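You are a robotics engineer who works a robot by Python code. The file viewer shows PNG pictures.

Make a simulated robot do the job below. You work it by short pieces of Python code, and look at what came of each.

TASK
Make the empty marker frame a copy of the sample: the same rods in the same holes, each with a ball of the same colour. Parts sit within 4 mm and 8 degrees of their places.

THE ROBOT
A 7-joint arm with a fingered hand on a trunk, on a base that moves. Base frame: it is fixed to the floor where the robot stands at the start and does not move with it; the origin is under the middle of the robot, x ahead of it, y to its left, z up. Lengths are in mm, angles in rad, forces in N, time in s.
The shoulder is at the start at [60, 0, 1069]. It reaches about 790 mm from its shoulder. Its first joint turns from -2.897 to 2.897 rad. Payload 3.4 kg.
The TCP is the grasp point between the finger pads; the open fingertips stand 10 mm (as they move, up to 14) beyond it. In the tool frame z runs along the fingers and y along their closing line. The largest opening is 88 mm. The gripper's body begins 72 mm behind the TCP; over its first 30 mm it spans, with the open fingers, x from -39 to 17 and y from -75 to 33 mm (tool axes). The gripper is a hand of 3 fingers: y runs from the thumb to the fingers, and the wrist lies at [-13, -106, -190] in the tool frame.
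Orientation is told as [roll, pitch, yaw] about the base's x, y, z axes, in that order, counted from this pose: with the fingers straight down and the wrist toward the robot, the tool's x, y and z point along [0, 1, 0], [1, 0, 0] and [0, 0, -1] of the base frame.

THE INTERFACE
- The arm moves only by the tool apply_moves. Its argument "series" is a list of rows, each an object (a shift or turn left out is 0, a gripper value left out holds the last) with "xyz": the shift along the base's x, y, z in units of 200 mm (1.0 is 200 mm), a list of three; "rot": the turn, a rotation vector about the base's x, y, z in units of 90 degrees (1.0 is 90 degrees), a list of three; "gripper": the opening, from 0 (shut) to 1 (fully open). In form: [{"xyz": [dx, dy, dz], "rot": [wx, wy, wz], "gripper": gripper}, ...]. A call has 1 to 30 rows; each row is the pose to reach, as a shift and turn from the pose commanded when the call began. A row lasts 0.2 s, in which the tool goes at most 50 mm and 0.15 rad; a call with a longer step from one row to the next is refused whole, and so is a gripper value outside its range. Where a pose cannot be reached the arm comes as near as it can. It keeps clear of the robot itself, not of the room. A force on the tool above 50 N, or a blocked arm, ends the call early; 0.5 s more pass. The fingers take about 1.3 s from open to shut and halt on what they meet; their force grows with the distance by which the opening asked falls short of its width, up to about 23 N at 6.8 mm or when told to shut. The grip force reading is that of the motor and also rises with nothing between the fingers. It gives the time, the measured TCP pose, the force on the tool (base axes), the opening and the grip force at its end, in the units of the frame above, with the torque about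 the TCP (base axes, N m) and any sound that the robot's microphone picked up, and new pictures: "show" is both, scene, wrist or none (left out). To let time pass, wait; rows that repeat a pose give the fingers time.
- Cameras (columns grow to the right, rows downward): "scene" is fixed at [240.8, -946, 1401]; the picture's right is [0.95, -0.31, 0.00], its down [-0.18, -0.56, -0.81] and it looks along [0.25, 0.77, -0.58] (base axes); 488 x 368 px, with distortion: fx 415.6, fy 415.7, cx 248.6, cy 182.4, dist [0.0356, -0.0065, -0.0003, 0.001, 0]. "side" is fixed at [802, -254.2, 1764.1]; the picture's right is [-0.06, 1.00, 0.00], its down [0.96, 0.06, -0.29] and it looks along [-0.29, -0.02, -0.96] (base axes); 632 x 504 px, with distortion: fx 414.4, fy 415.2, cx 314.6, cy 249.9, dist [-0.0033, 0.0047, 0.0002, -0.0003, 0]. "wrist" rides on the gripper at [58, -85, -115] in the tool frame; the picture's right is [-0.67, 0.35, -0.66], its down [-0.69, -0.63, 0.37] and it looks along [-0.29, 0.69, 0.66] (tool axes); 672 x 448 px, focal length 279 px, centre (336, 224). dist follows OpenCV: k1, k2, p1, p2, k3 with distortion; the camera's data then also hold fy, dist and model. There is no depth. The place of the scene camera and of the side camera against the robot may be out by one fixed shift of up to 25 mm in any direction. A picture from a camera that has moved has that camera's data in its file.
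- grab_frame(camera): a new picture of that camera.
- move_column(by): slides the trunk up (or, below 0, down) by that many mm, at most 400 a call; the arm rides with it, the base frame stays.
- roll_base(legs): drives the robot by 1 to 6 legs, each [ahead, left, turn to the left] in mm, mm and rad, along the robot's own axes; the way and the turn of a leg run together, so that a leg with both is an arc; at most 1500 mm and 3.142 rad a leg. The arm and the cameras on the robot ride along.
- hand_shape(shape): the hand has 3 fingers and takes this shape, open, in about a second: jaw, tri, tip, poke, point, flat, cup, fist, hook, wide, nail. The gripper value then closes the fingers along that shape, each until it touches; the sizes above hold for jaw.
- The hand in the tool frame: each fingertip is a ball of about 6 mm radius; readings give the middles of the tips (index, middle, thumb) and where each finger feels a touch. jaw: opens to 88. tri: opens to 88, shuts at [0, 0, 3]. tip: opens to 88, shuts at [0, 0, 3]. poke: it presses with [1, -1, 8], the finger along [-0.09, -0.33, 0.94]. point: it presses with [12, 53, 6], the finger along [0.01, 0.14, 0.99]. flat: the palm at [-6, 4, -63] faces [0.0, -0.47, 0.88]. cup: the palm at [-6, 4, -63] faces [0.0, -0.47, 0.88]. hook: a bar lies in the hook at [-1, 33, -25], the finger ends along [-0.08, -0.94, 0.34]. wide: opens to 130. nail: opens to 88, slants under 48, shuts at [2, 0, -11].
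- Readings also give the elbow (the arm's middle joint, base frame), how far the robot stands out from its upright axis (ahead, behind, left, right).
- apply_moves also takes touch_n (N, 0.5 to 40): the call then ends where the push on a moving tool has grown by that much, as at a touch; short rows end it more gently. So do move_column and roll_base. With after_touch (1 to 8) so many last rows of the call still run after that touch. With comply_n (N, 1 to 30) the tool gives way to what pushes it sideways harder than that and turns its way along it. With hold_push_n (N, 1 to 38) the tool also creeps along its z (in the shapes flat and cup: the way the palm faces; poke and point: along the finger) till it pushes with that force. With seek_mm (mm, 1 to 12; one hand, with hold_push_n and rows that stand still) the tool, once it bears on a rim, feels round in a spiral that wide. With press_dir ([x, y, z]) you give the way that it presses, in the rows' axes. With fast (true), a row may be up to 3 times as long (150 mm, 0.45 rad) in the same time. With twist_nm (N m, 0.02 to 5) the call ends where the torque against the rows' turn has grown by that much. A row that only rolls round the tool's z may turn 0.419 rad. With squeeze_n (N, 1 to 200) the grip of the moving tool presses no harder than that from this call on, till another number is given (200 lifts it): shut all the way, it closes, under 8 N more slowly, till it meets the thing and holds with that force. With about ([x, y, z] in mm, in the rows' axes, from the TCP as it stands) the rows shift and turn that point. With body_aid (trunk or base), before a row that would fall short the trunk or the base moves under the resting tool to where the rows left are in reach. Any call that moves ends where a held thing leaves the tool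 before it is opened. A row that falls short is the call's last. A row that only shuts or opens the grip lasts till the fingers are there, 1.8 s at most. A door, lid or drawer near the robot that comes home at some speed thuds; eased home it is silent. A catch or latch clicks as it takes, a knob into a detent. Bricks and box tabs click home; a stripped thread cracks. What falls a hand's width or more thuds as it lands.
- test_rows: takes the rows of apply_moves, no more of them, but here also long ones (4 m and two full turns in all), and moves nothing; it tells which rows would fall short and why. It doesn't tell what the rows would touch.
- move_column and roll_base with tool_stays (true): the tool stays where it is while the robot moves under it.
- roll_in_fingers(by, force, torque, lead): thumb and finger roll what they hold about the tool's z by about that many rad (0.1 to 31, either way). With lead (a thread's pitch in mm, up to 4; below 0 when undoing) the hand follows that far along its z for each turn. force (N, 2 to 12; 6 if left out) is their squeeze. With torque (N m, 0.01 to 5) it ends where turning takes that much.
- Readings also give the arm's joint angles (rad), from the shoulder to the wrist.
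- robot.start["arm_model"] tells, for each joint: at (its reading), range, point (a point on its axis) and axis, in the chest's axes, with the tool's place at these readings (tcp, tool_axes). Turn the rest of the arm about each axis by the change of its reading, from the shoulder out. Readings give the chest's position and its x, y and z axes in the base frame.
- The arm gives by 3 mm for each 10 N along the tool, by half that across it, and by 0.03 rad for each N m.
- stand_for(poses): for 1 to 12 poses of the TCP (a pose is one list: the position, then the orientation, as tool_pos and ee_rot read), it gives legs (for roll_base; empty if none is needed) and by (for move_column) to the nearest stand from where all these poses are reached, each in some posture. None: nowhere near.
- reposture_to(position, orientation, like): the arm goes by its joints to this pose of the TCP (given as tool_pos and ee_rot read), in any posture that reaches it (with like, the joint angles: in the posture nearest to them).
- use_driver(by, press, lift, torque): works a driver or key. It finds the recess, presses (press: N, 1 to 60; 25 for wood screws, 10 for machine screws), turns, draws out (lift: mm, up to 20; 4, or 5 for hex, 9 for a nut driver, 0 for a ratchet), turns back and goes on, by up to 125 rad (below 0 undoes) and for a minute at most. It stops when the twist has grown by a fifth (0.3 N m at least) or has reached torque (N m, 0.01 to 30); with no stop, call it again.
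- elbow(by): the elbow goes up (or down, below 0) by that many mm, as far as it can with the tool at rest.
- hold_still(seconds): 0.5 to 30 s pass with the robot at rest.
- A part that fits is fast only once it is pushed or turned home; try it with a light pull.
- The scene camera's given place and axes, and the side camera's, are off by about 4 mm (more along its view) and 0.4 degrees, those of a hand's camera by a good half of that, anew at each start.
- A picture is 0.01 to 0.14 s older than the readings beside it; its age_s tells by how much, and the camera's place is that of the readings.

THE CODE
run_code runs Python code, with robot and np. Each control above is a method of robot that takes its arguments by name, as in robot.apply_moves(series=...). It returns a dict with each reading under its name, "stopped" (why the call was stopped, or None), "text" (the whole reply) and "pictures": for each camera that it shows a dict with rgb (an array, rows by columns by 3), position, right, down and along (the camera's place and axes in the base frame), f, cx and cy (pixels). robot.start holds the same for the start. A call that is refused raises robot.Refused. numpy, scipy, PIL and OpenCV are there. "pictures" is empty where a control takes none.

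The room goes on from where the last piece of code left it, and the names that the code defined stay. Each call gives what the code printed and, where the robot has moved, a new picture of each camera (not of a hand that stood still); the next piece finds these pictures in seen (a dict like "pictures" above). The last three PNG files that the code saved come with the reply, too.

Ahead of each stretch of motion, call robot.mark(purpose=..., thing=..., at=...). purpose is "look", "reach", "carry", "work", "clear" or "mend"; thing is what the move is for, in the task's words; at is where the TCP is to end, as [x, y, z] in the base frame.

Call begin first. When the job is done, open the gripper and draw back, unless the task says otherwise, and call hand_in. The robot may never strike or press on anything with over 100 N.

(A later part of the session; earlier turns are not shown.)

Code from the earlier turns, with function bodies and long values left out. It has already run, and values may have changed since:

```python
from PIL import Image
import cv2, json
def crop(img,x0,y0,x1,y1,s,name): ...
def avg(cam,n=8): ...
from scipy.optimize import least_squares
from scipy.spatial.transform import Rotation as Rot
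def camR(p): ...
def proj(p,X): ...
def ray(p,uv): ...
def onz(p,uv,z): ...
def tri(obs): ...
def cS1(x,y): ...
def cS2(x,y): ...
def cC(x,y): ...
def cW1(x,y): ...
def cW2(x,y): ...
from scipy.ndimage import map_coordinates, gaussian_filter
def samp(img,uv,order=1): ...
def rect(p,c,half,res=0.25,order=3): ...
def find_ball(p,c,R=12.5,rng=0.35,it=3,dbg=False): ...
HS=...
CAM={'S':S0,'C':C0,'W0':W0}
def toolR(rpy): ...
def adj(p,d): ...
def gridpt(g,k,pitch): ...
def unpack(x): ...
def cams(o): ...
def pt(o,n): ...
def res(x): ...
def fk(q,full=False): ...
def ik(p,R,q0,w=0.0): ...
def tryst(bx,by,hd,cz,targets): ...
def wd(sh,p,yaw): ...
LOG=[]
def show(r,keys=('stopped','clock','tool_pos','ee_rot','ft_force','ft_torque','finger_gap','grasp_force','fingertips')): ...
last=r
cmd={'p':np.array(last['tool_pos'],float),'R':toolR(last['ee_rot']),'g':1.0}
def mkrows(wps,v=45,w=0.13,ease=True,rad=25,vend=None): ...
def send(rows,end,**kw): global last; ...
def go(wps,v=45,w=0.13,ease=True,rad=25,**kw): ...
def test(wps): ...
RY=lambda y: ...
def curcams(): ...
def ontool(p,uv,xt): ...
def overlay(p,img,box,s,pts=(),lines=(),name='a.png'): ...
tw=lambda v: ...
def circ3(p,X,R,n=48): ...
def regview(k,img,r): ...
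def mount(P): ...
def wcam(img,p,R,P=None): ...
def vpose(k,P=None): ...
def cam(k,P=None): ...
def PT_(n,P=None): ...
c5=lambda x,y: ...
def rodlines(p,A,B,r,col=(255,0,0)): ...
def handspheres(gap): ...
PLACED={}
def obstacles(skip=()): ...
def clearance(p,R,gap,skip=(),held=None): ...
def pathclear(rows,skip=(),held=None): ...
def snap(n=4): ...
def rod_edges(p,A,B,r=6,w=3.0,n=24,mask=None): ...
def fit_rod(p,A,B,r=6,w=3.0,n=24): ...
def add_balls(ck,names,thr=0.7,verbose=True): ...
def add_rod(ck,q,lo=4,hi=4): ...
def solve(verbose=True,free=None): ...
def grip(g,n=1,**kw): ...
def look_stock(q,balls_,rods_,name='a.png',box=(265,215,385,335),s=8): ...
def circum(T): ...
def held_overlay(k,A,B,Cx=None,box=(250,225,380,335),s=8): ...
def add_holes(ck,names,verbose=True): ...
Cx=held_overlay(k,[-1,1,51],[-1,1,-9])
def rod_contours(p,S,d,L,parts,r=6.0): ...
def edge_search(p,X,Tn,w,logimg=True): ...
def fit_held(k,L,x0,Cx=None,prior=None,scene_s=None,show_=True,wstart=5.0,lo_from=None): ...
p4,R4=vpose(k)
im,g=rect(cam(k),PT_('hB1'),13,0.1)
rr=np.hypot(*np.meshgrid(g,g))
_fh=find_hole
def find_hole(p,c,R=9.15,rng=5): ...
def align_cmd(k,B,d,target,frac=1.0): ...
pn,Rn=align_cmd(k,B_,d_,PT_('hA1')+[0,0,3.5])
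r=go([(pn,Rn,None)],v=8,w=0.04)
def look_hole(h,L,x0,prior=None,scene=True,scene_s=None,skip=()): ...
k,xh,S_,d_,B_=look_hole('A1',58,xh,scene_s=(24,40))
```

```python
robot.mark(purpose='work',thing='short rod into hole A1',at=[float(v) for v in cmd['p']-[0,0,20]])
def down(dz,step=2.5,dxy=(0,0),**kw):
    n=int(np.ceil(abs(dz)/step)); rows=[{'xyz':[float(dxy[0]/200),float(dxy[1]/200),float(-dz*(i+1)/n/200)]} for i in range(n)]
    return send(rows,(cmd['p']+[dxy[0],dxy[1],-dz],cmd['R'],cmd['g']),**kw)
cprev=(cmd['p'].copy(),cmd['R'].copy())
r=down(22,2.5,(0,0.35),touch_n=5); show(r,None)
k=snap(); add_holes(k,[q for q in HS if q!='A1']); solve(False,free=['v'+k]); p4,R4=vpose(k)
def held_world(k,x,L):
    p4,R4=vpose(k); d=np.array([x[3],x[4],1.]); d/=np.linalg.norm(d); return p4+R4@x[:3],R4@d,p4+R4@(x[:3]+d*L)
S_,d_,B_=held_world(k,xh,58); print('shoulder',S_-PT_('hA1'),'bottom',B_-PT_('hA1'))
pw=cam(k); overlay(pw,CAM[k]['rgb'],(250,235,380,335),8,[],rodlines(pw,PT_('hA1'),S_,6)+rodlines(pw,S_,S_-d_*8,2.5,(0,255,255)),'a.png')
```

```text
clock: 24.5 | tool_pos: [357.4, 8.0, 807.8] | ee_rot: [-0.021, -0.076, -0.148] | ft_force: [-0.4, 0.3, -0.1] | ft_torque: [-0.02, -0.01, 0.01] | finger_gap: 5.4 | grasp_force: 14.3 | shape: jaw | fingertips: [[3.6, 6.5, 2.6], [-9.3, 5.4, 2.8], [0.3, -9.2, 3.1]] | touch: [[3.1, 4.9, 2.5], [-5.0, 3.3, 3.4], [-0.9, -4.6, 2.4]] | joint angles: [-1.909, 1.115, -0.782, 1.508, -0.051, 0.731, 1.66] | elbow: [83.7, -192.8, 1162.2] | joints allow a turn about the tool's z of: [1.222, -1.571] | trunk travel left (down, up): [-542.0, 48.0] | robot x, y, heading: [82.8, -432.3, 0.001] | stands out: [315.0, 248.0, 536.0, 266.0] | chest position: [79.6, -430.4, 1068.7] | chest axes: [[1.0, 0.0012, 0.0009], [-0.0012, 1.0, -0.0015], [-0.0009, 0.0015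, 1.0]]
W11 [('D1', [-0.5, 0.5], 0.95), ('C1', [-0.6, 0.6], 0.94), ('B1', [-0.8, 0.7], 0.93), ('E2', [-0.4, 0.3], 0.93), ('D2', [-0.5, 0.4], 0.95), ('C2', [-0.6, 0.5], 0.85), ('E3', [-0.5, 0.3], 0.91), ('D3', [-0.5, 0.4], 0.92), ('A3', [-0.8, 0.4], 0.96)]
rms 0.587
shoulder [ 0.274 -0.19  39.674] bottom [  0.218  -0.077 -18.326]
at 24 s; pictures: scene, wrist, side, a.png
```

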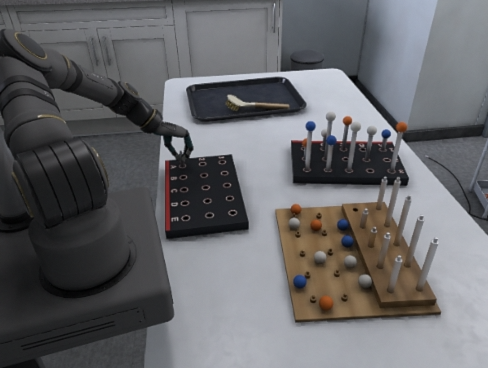

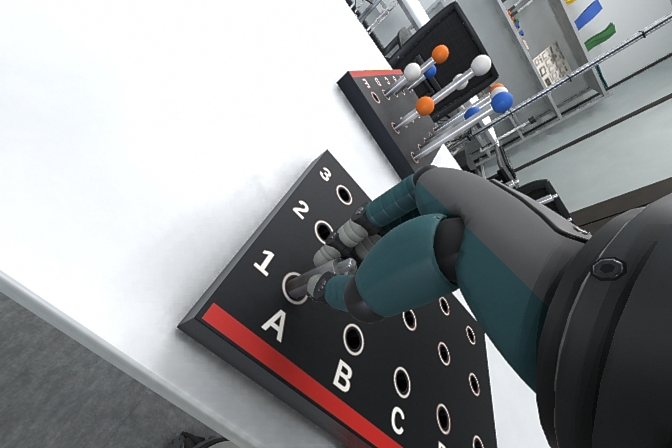

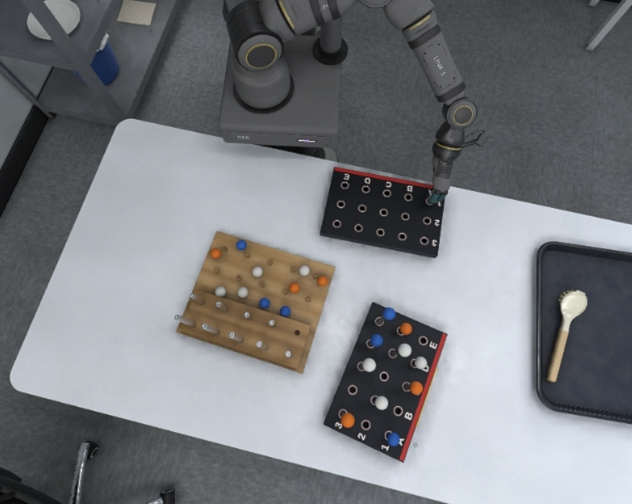

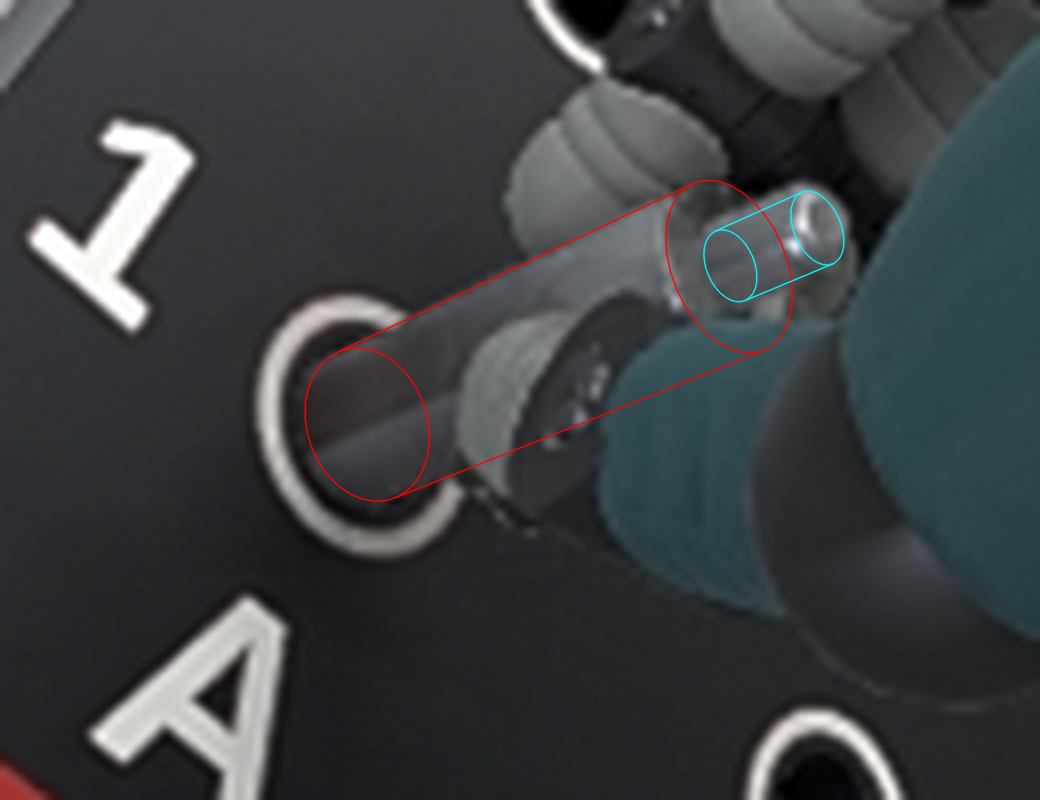

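```python
r=down(7,1.0,touch_n=10); show(r,None)
def seat_look(h,x,L,name='a.png',box=(250,235,380,335)):
    k=snap(); add_holes(k,[q for q in HS if q!=h and q not in PLACED],False); solve(False,free=['v'+k])
    S,d,B=held_world(k,x,L); print(k,'shoulder',S-PT_('h'+h),'bottom',B-PT_('h'+h),'off',vpose(k)[0]-cmd['p'])
    pw=cam(k); overlay(pw,CAM[k]['rgb'],box,8,[],rodlines(pw,PT_('h'+h),S,6)+rodlines(pw,S,S-d*8,2.5,(0,255,255)),name); return k
k=seat_look('A1',xh,58)
```

```text
clock: 26.6 | tool_pos: [357.6, 8.5, 806.3] | ee_rot: [-0.019, -0.078, -0.149] | ft_force: [-0.4, 0.1, 3.4] | ft_torque: [-0.01, -0.01, -0.01] | finger_gap: 4.9 | grasp_force: 13.8 | shape: jaw | fingertips: [[5.4, 6.6, 3.1], [-9.9, 7.2, 2.6], [0.0, -9.2, 1.4]] | touch: [[2.6, 4.7, 3.0], [-6.8, 3.9, 3.2], [-1.0, -4.7, 2.2]] | joint angles: [-1.908, 1.121, -0.78, 1.503, -0.051, 0.731, 1.662] | elbow: [82.1, -195.2, 1159.7] | joints allow a turn about the tool's z of: [1.047, -1.571] | trunk travel left (down, up): [-543.0, 47.0] | robot x, y, heading: [82.8, -432.3, 0.001] | stands out: [315.0, 248.0, 536.0, 266.0] | chest position: [79.5, -430.6, 1068.6] | chest axes: [[1.0, 0.0012, 0.001], [-0.0012, 1.0, -0.0013], [-0.001, 0.0013, 1.0]] | stopped in row 7: the force on the tool changed by as much as was asked; the commanded pose now lies on the row's line, as far along as the tool got
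rms 0.579
W12 shoulder [ 0.287  0.153 38.245] bottom [  0.301   0.286 -19.755] off [ 0.224 -0.276 -0.207]
at 27 s; pictures: scene, wrist, side, a.png
```

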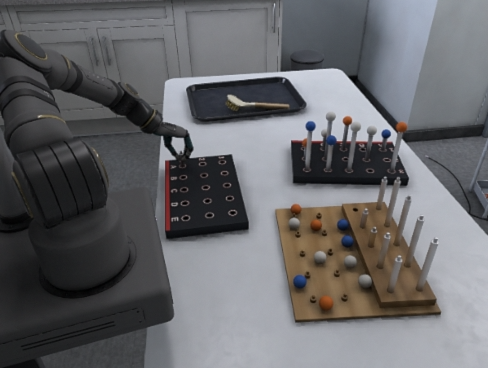

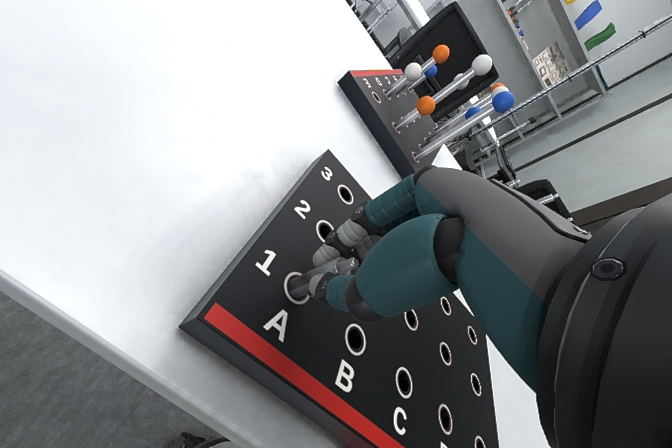

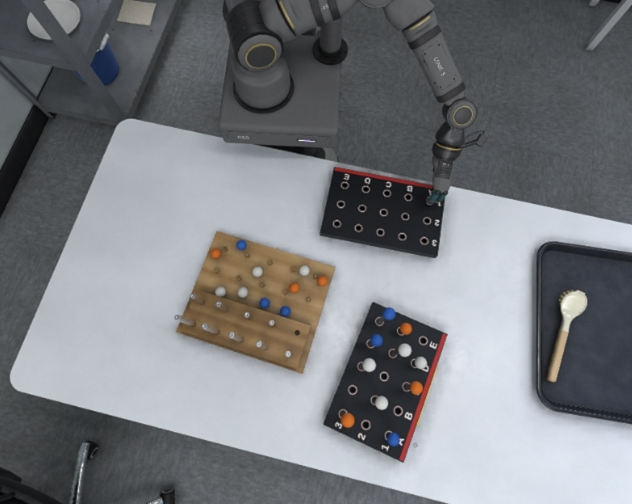

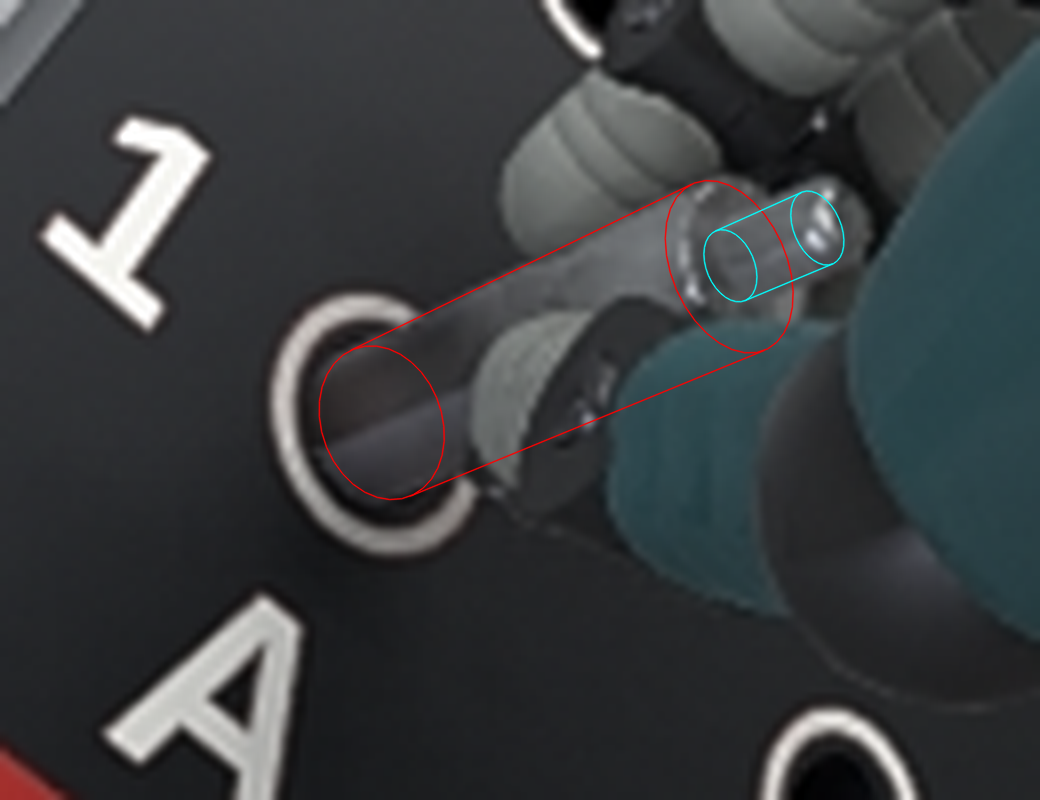

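```python
cmd['p']=np.r_[cprev[0][:2]+[0,0.35],806.2]; cmd['R']=cprev[1]
def send(rows,end,**kw):
    global last
    p0=cmd['p'].copy(); Rc=cmd['R'].copy()
    r=robot.apply_moves(series=rows,**kw); last=r
    if r['stopped'] is None: cmd['p'],cmd['R'],cmd['g']=np.array(end[0],float),end[1],end[2]
    elif 'row\'s line' in r['text'] and np.allclose(end[1],Rc):
        pts=np.array([p0]+[p0+np.array(w.get('xyz',[0,0,0]))*200 for w in rows]); dn=np.concatenate([np.linspace(a,b,20) for a,b in zip(pts[:-1],pts[1:])])
        cmd['p']=dn[np.abs(dn[:,2]-r['tool_pos'][2]).argmin()]; cmd['g']=end[2]
    else:
        print('STOPPED:',r['stopped']); cmd['p'],cmd['R'],cmd['g']=np.array(r['tool_pos'],float),toolR(r['ee_rot']),end[2]
    LOG.append({k:v for k,v in r.items() if k!='pictures'})
    return r
r=down(-4.5,1.5,touch_n=7); show(r,None)
k=seat_look('A1',xh,58)
```

```text
clock: 27.8 | tool_pos: [359.2, 9.2, 809.1] | ee_rot: [-0.02, -0.075, -0.148] | ft_force: [-0.4, -0.7, -0.1] | ft_torque: [0.02, 0.01, -0.01] | finger_gap: 4.7 | grasp_force: 14.2 | shape: jaw | fingertips: [[5.4, 6.6, 3.1], [-9.9, 7.2, 2.6], [0.0, -9.2, 1.4]] | touch: [[2.9, 5.2, 2.5], [-6.2, 4.0, 3.1], [-0.9, -5.7, 2.2]] | joint angles: [-1.909, 1.11, -0.782, 1.51, -0.054, 0.735, 1.658] | elbow: [79.4, -194.8, 1162.4] | joints allow a turn about the tool's z of: [1.222, -1.571] | trunk travel left (down, up): [-543.0, 47.0] | robot x, y, heading: [82.9, -432.3, 0.001] | stands out: [315.0, 248.0, 536.0, 266.0] | chest position: [79.6, -430.4, 1068.7] | chest axes: [[1.0, 0.0012, 0.0009], [-0.0012, 1.0, -0.0015], [-0.0009, 0.0015, 1.0]]
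rms 0.695
W13 shoulder [ 0.361 -0.113 41.629] bottom [  0.266   0.035 -16.371] off [ 1.465 -1.244 -1.22 ]
at 28 s; pictures: scene, wrist, side, a.png
```

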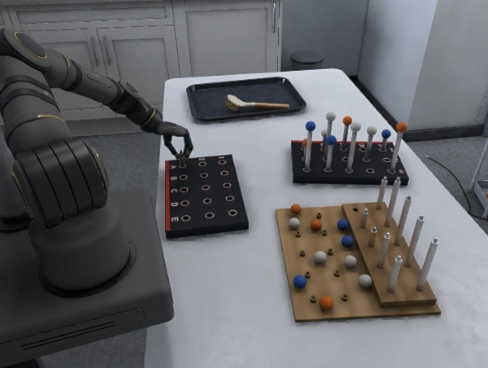

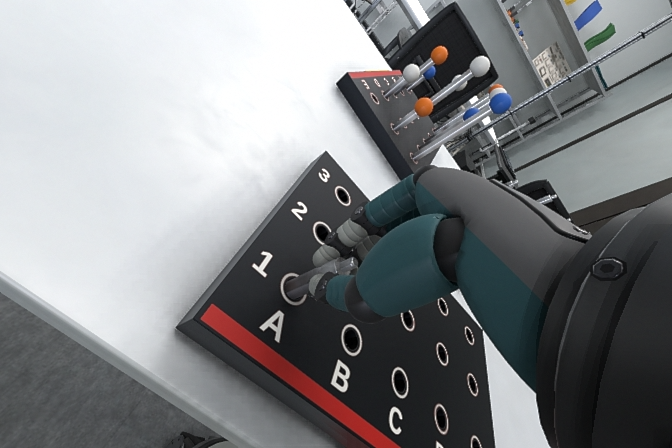

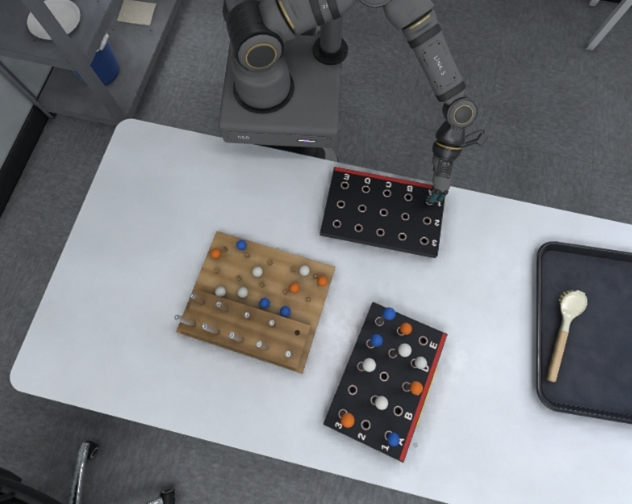

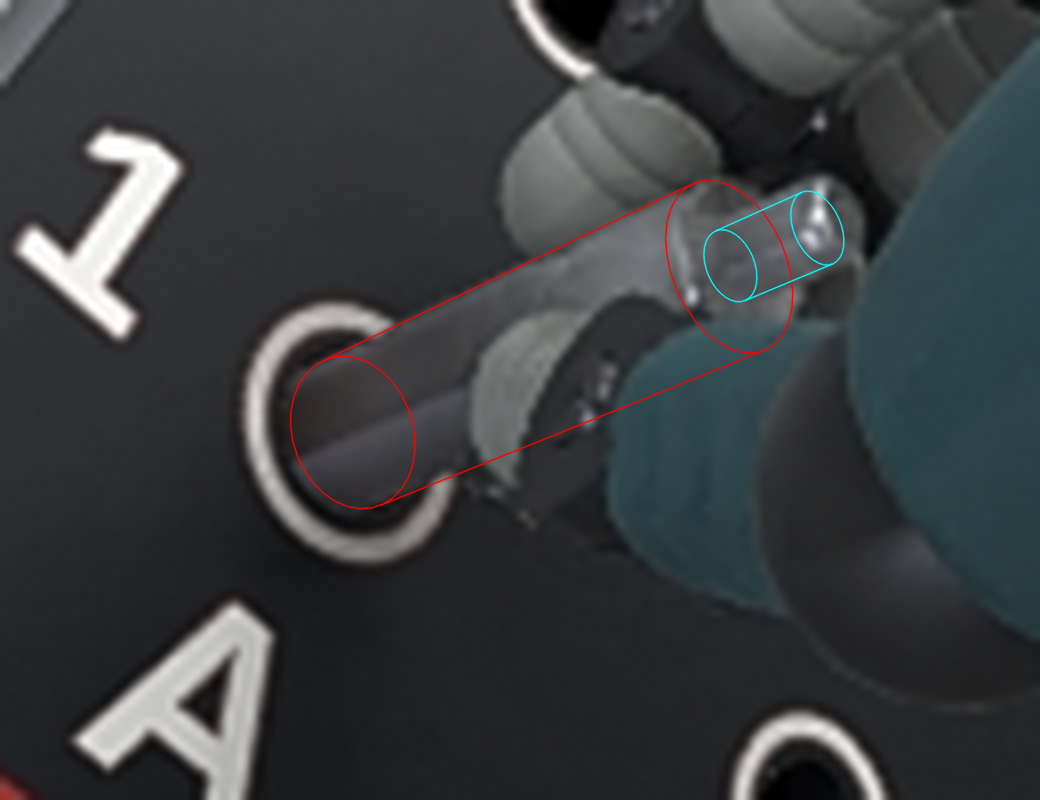

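```python
r=down(13,1.3,touch_n=19,squeeze_n=200); show(r,None)
k=seat_look('A1',xh,58)
```

```text
clock: 30.2 | tool_pos: [350.3, 7.1, 804.2] | ee_rot: [-0.026, -0.074, -0.146] | ft_force: [-7.6, -3.1, 4.6] | ft_torque: [-0.14, 0.1, -0.05] | finger_gap: 0.9 | grasp_force: 23.1 | shape: jaw | fingertips: [[5.5, 1.1, 1.2], [-8.0, 4.3, 2.8], [0.5, 0.0, -0.6]] | touch: [[4.9, 7.1, 3.7], [-7.1, 7.8, 2.9], [0.3, 3.1, 0.5]] | joint angles: [-1.915, 1.119, -0.773, 1.504, -0.051, 0.742, 1.662] | elbow: [81.4, -192.5, 1159.4] | joints allow a turn about the tool's z of: [1.047, -1.571] | trunk travel left (down, up): [-543.0, 47.0] | robot x, y, heading: [82.9, -432.3, 0.001] | stands out: [307.0, 248.0, 536.0, 266.0] | chest position: [79.0, -431.6, 1068.9] | chest axes: [[1.0, 0.001, 0.0018], [-0.001, 1.0, -0.001], [-0.0018, 0.001, 1.0]] | stopped in row 9: the force on the tool changed by as much as was asked; the commanded pose now lies on the row's line, as far along as the tool got
rms 0.587
W14 shoulder [-5.96  -0.582 37.059] bottom [ -6.273  -0.905 -20.939] off [-4.894 -1.791  0.701]
at 30 s; pictures: scene, wrist, side, a.png
```

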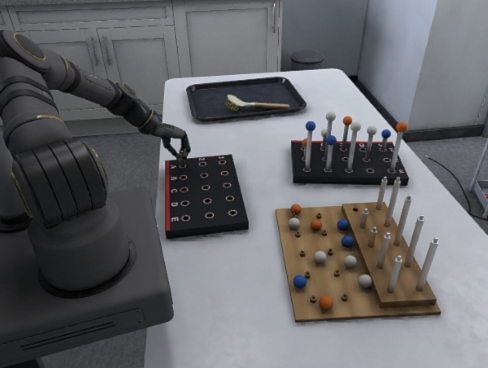

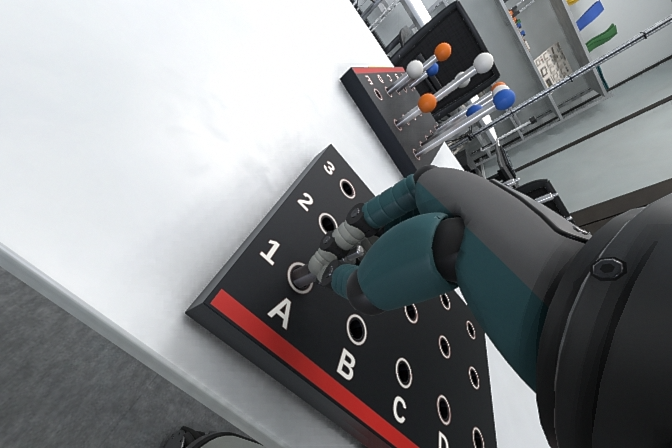

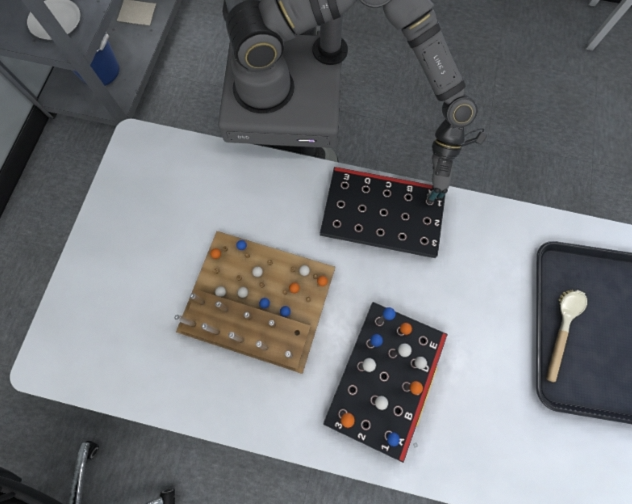

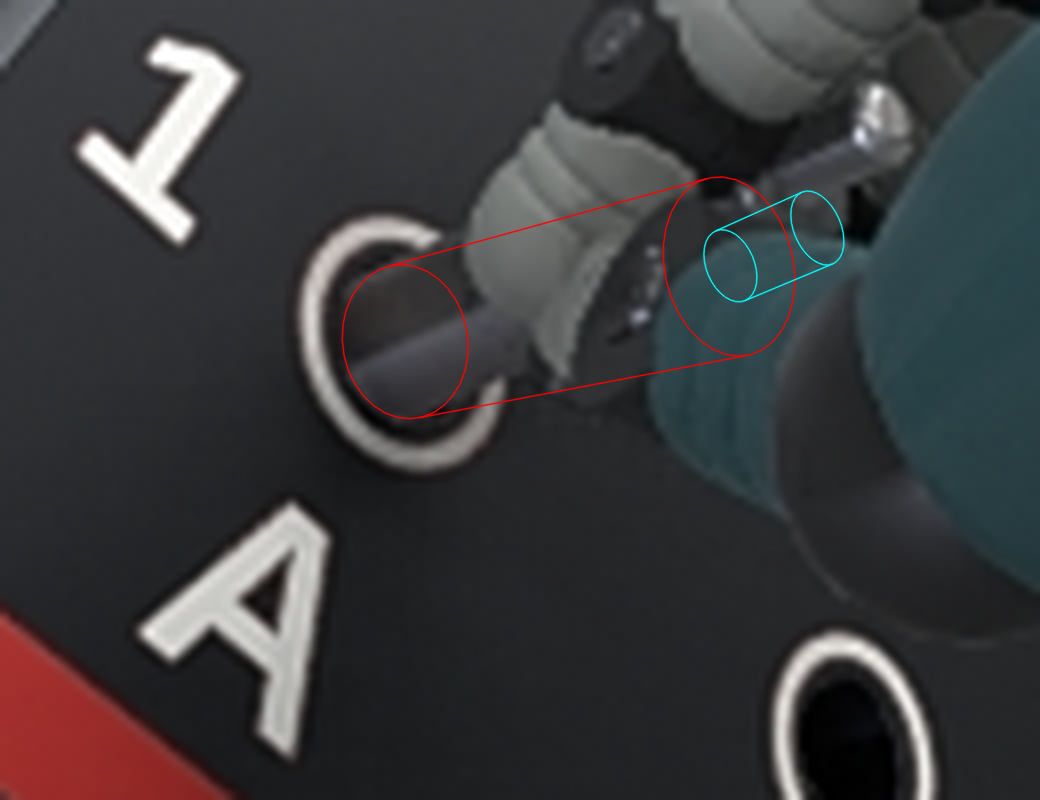

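```python
r=grip(0.0,squeeze_n=7); show(r,None)
k=seat_look('A1',xh,58)
Cx=avg('scene',4); crop(Cx['rgb'],160,115,220,185,12,'b.png')
```

```text
clock: 31.0 | tool_pos: [350.8, 7.3, 804.2] | ee_rot: [-0.025, -0.076, -0.147] | ft_force: [-5.1, -1.3, 3.0] | mean force: [-6.8, -2.24, 3.38] | ft_torque: [-0.15, -0.04, -0.01] | finger_gap: 0.1 | grasp_force: 8.3 | shape: jaw | fingertips: [[4.4, -1.6, 0.9], [-10.3, 4.0, 3.8], [-1.7, -3.0, 0.5]] | touch: [[3.0, 7.7, -11.1], [-8.6, 8.3, 0.1], [0.7, 0.2, 1.4]] | joint angles: [-1.915, 1.121, -0.775, 1.504, -0.051, 0.74, 1.663] | elbow: [81.4, -192.5, 1159.4] | joints allow a turn about the tool's z of: [1.047, -1.571] | trunk travel left (down, up): [-543.0, 47.0] | robot x, y, heading: [82.9, -432.3, 0.001] | stands out: [307.0, 248.0, 536.0, 266.0] | chest position: [79.3, -431.4, 1069.0] | chest axes: [[1.0, 0.0012, 0.0016], [-0.0012, 1.0, -0.0012], [-0.0016, 0.0012, 1.0]]
rms 0.583
W15 shoulder [-5.545 -0.494 37.049] bottom [ -5.75   -0.729 -20.95 ] off [-4.461 -1.689  0.691]
at 31 s; pictures: scene, wrist, side, a.png, b.png
```

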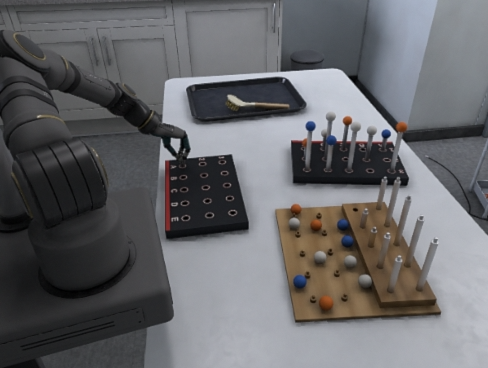

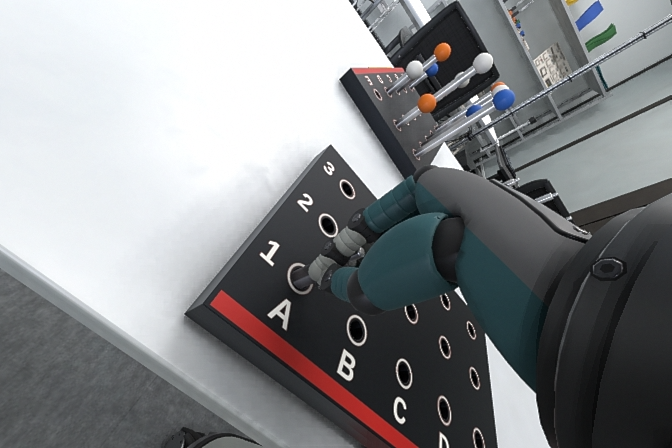

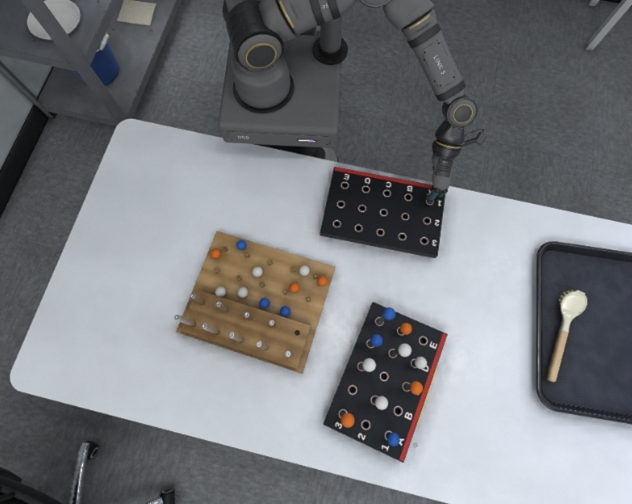

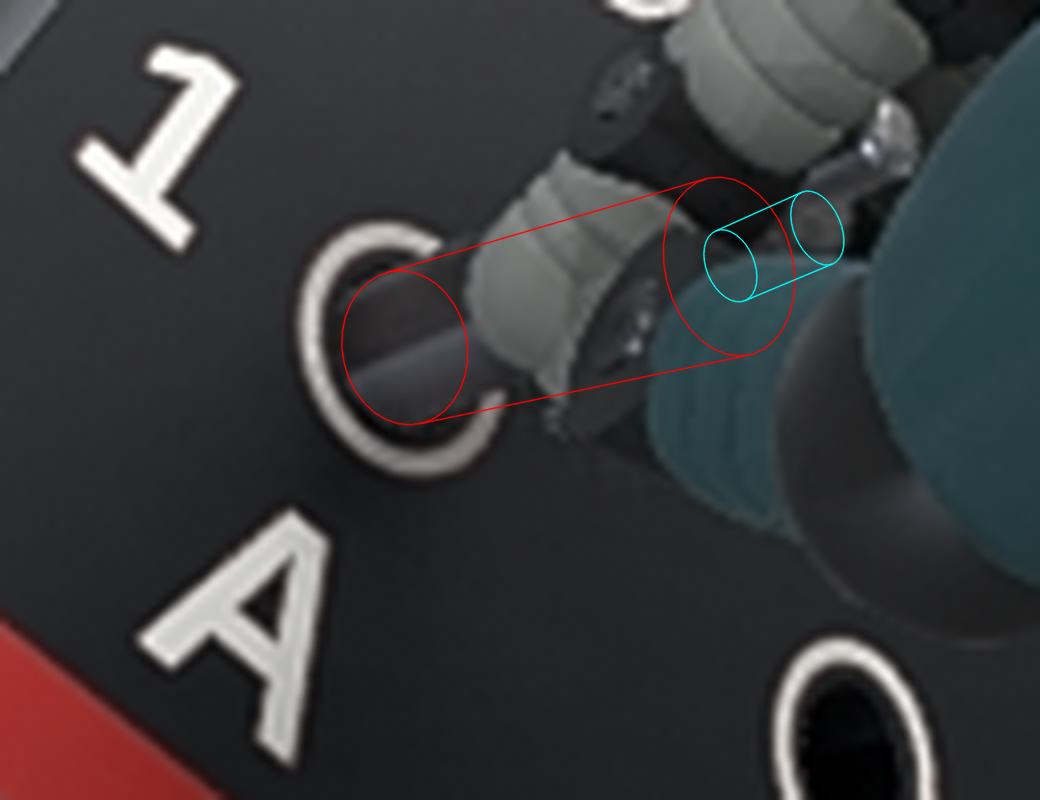

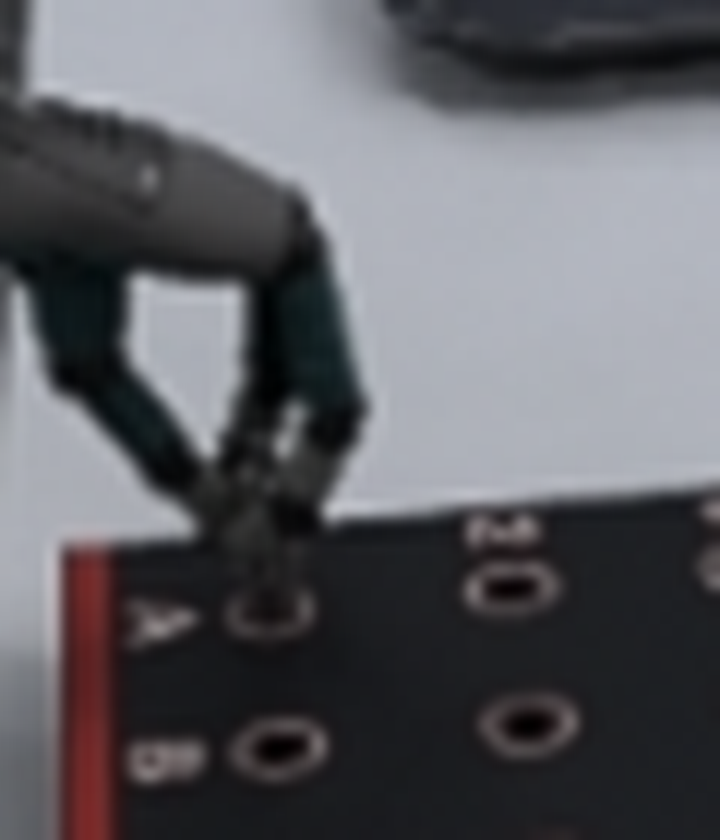

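```python
robot.mark(purpose='mend',thing='short rod in hole A1',at=[float(v) for v in cmd['p']])
r=grip(0.27); show(r,None)
k=seat_look('A1',xh,58)
pw=cam(k); h=PT_('hA1'); overlay(pw,CAM[k]['rgb'],(250,225,380,335),8,[],rodlines(pw,h,h+[0,0,40],6)+rodlines(pw,h+[0,0,40],h+[0,0,48],2.5,(0,255,255)),'a.png')
p4,R4=vpose(k); print('rod in tool',R4.T@(h+[0,0,26]-p4))
Cx=avg('scene',4); pc=cam('C'); overlay(pc,Cx['rgb'],(160,115,220,185),12,[],rodlines(pc,h,h+[0,0,40],6),'b.png')
```

```text
clock: 33.9 | tool_pos: [344.4, 11.3, 806.2] | ee_rot: [-0.019, -0.071, -0.14] | ft_force: [-15.8, 4.9, 1.2] | mean force: [-11.55, 1.45, -0.53] | ft_torque: [0.11, 0.07, 0.0] | finger_gap: 25.0 | grasp_force: 0.1 | shape: jaw | fingertips: [[7.2, 17.6, 2.5], [-10.8, 19.3, 2.4], [0.2, -18.7, 3.4]] | touch: [[4.2, 21.5, 6.7], [-8.5, 22.3, 1.8], -] | joint angles: [-1.93, 1.114, -0.773, 1.51, -0.049, 0.738, 1.67] | elbow: [73.7, -194.6, 1160.8] | joints allow a turn about the tool's z of: [1.222, 0.0] | trunk travel left (down, up): [-542.0, 48.0] | robot x, y, heading: [82.8, -432.2, 0.001] | stands out: [312.0, 248.0, 538.0, 266.0] | chest position: [77.6, -430.3, 1068.9] | chest axes: [[1.0, 0.0014, 0.0028], [-0.0014, 1.0, -0.002], [-0.0028, 0.002, 1.0]]
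rms 2.055
W16 shoulder [-17.856   2.783  38.076] bottom [-18.324   3.024 -19.921] off [-16.846   1.64    1.739]
rod in tool [-1.898 19.455  4.165]
at 34 s; pictures: scene, wrist, side, a.png, b.png
```

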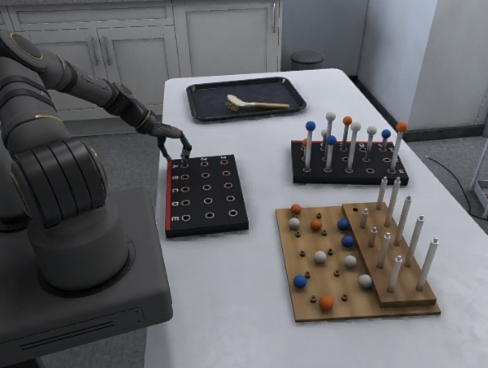

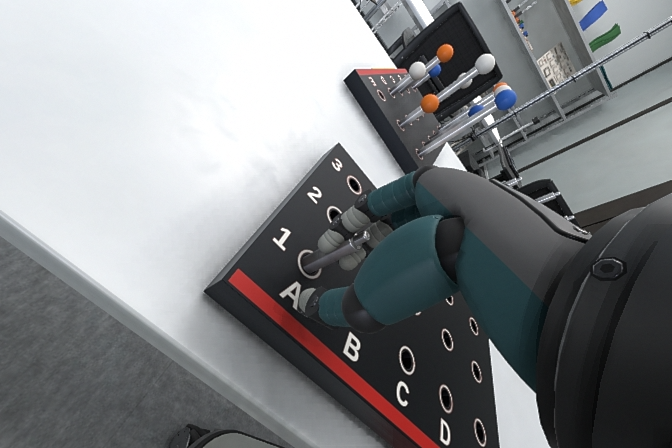

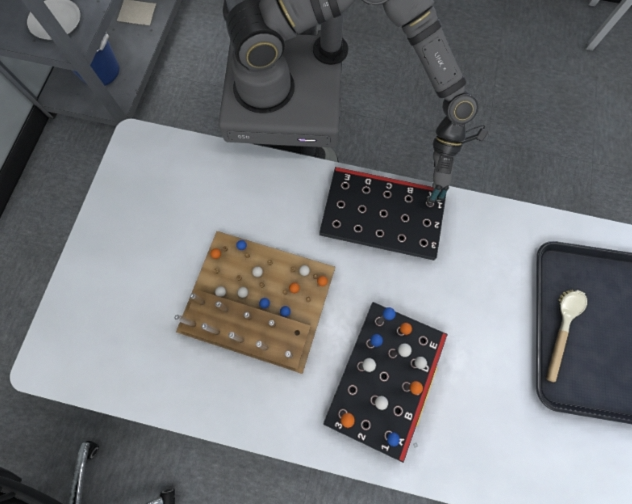

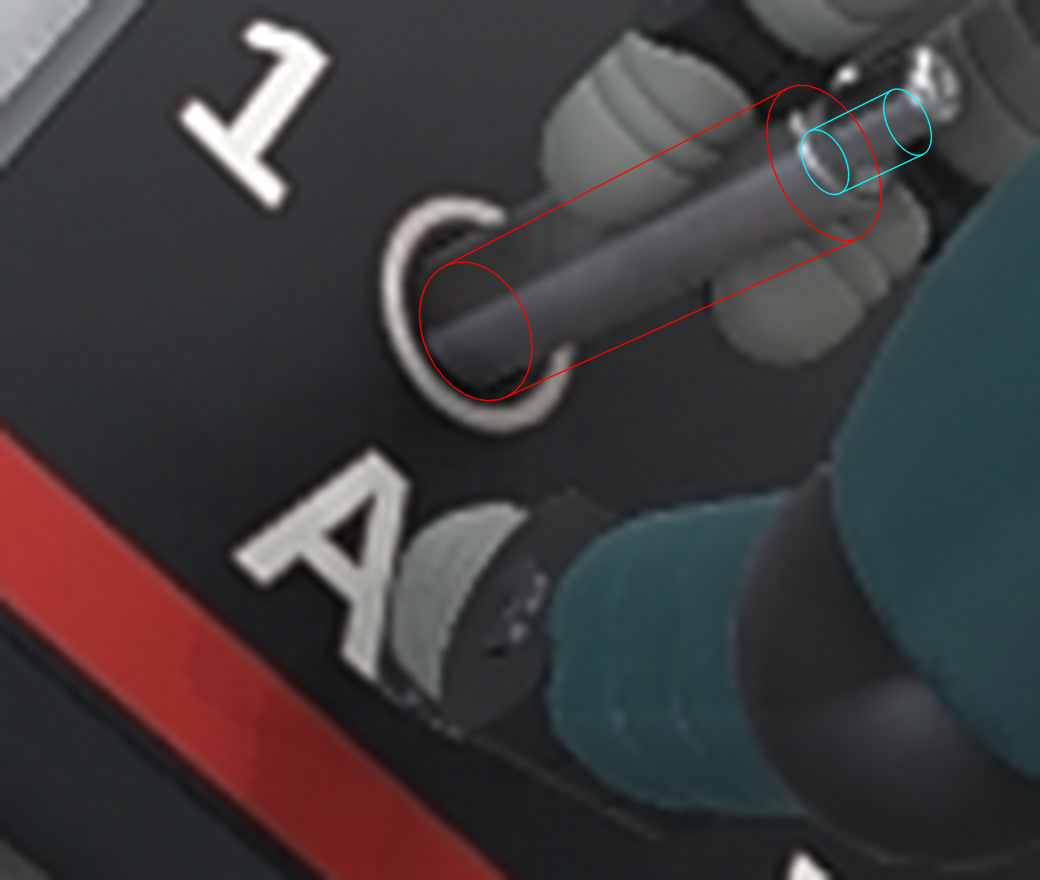

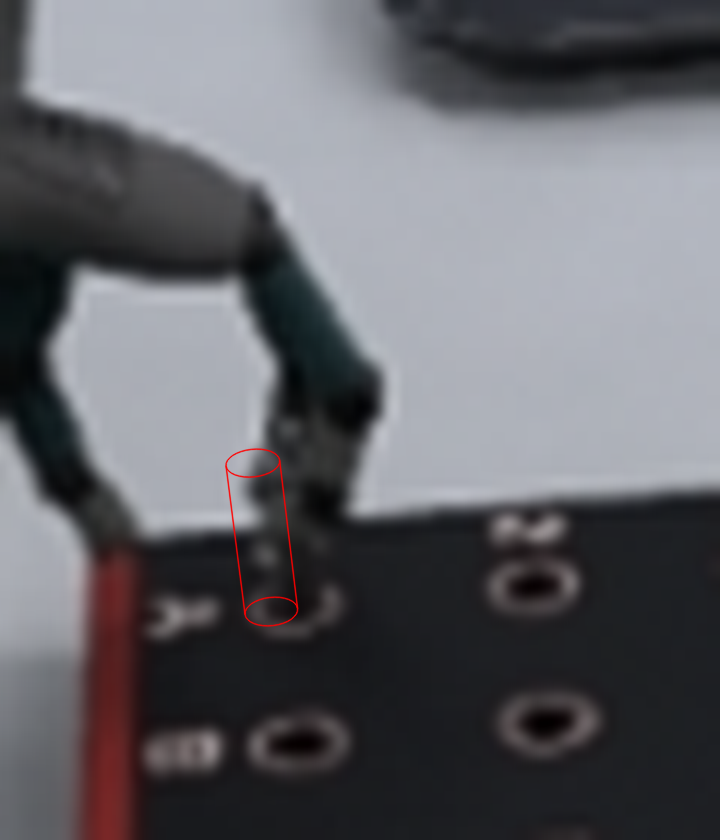

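```python
r=down(8,1.0,touch_n=30); show(r,None)
Cx=avg('scene',4); crop(Cx['rgb'],160,115,220,185,12,'b.png')
crop(avg('wrist',3)['rgb'],250,205,400,335,7,'a.png')
```

```text
clock: 36.3 | tool_pos: [345.8, 12.4, 804.4] | ee_rot: [-0.018, -0.086, -0.142] | ft_force: [-20.5, 3.7, 22.5] | ft_torque: [-0.05, -0.32, -0.05] | finger_gap: 22.2 | grasp_force: 0.0 | shape: jaw | fingertips: [[7.2, 16.7, 3.2], [-10.5, 18.2, 2.5], [0.2, -18.7, 3.4]] | touch: [[3.0, 19.2, 8.4], [-7.4, 19.6, 5.8], -] | joint angles: [-1.925, 1.133, -0.777, 1.491, -0.052, 0.745, 1.679] | elbow: [75.3, -195.9, 1159.5] | joints allow a turn about the tool's z of: [1.047, -3.491] | trunk travel left (down, up): [-542.0, 48.0] | robot x, y, heading: [82.8, -432.3, 0.001] | stands out: [312.0, 248.0, 539.0, 266.0] | chest position: [77.3, -431.7, 1069.3] | chest axes: [[1.0, 0.0013, 0.004], [-0.0013, 1.0, -0.0004], [-0.004, 0.0004, 1.0]]
at 36 s; pictures: scene, wrist, side, b.png, a.png
```

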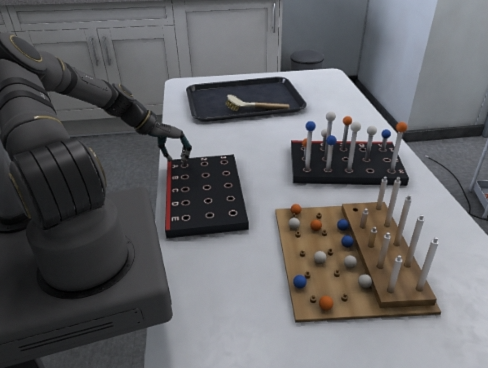

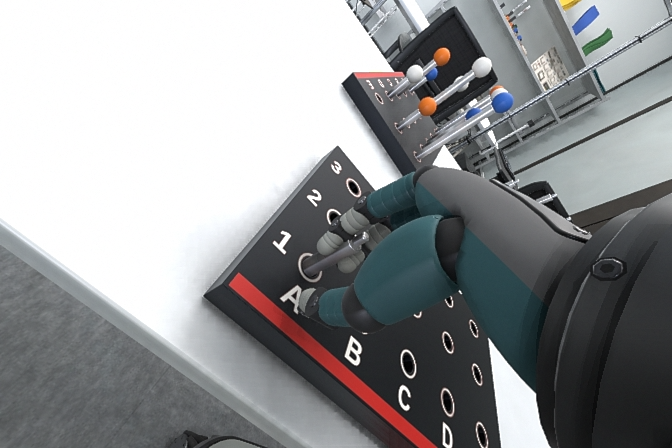

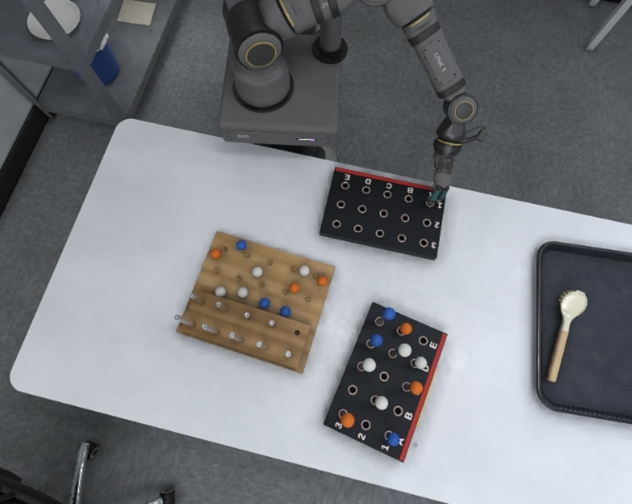

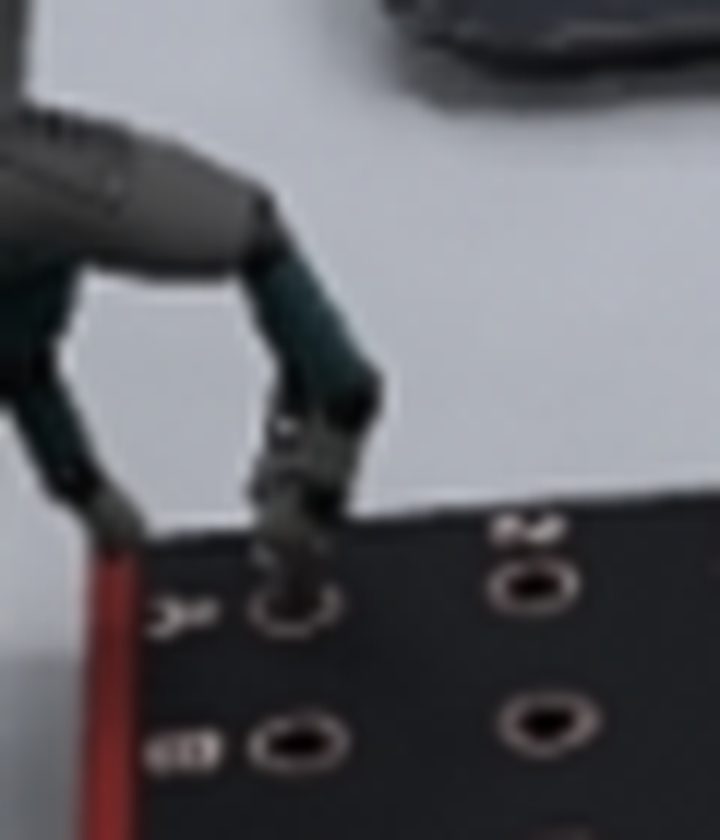

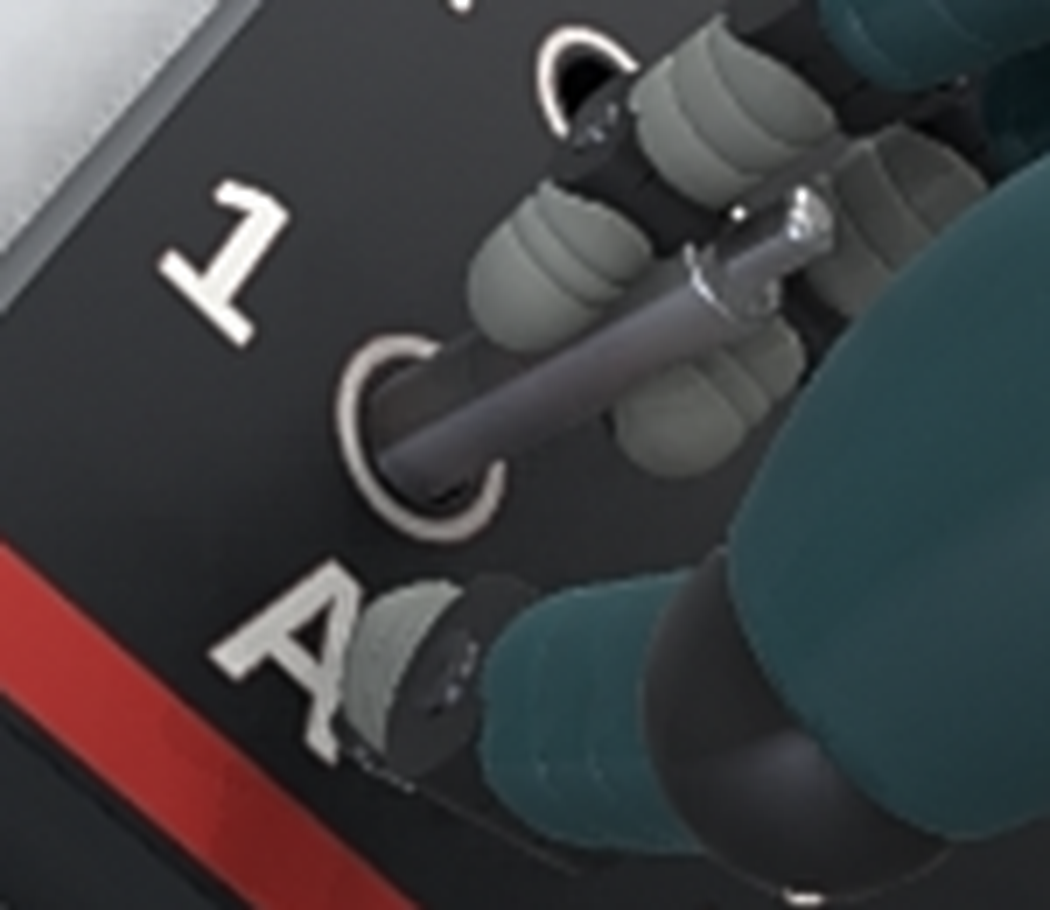

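```python
print(cmd['p'])
r=down(4.5,0.75); show(r,None)
Cx=avg('scene',4); crop(Cx['rgb'],160,115,220,185,12,'b.png')
crop(avg('wrist',3)['rgb'],250,205,400,335,7,'a.png')
```

```text
[356.415   9.204 796.2  ]
clock: 37.7 | tool_pos: [345.9, 12.6, 803.6] | ee_rot: [-0.019, -0.089, -0.141] | ft_force: [-21.5, 2.0, 27.8] | ft_torque: [-0.09, -0.41, -0.02] | finger_gap: 23.3 | grasp_force: 0.0 | shape: jaw | fingertips: [[7.2, 16.7, 3.2], [-10.5, 18.2, 2.5], [0.2, -18.7, 3.4]] | touch: [[4.0, 18.7, 7.6], [-8.6, 20.0, 5.9], -] | joint angles: [-1.925, 1.141, -0.777, 1.484, -0.052, 0.745, 1.682] | elbow: [75.4, -191.0, 1153.8] | joints allow a turn about the tool's z of: [1.047, -3.491] | trunk travel left (down, up): [-542.0, 48.0] | robot x, y, heading: [82.8, -432.3, 0.001] | stands out: [312.0, 248.0, 540.0, 266.0] | chest position: [75.7, -431.7, 1068.9] | chest axes: [[1.0, 0.0013, 0.0044], [-0.0013, 1.0, 0.0001], [-0.0044, -0.0001, 1.0]]
at 38 s; pictures: scene, wrist, side, b.png, a.png
```

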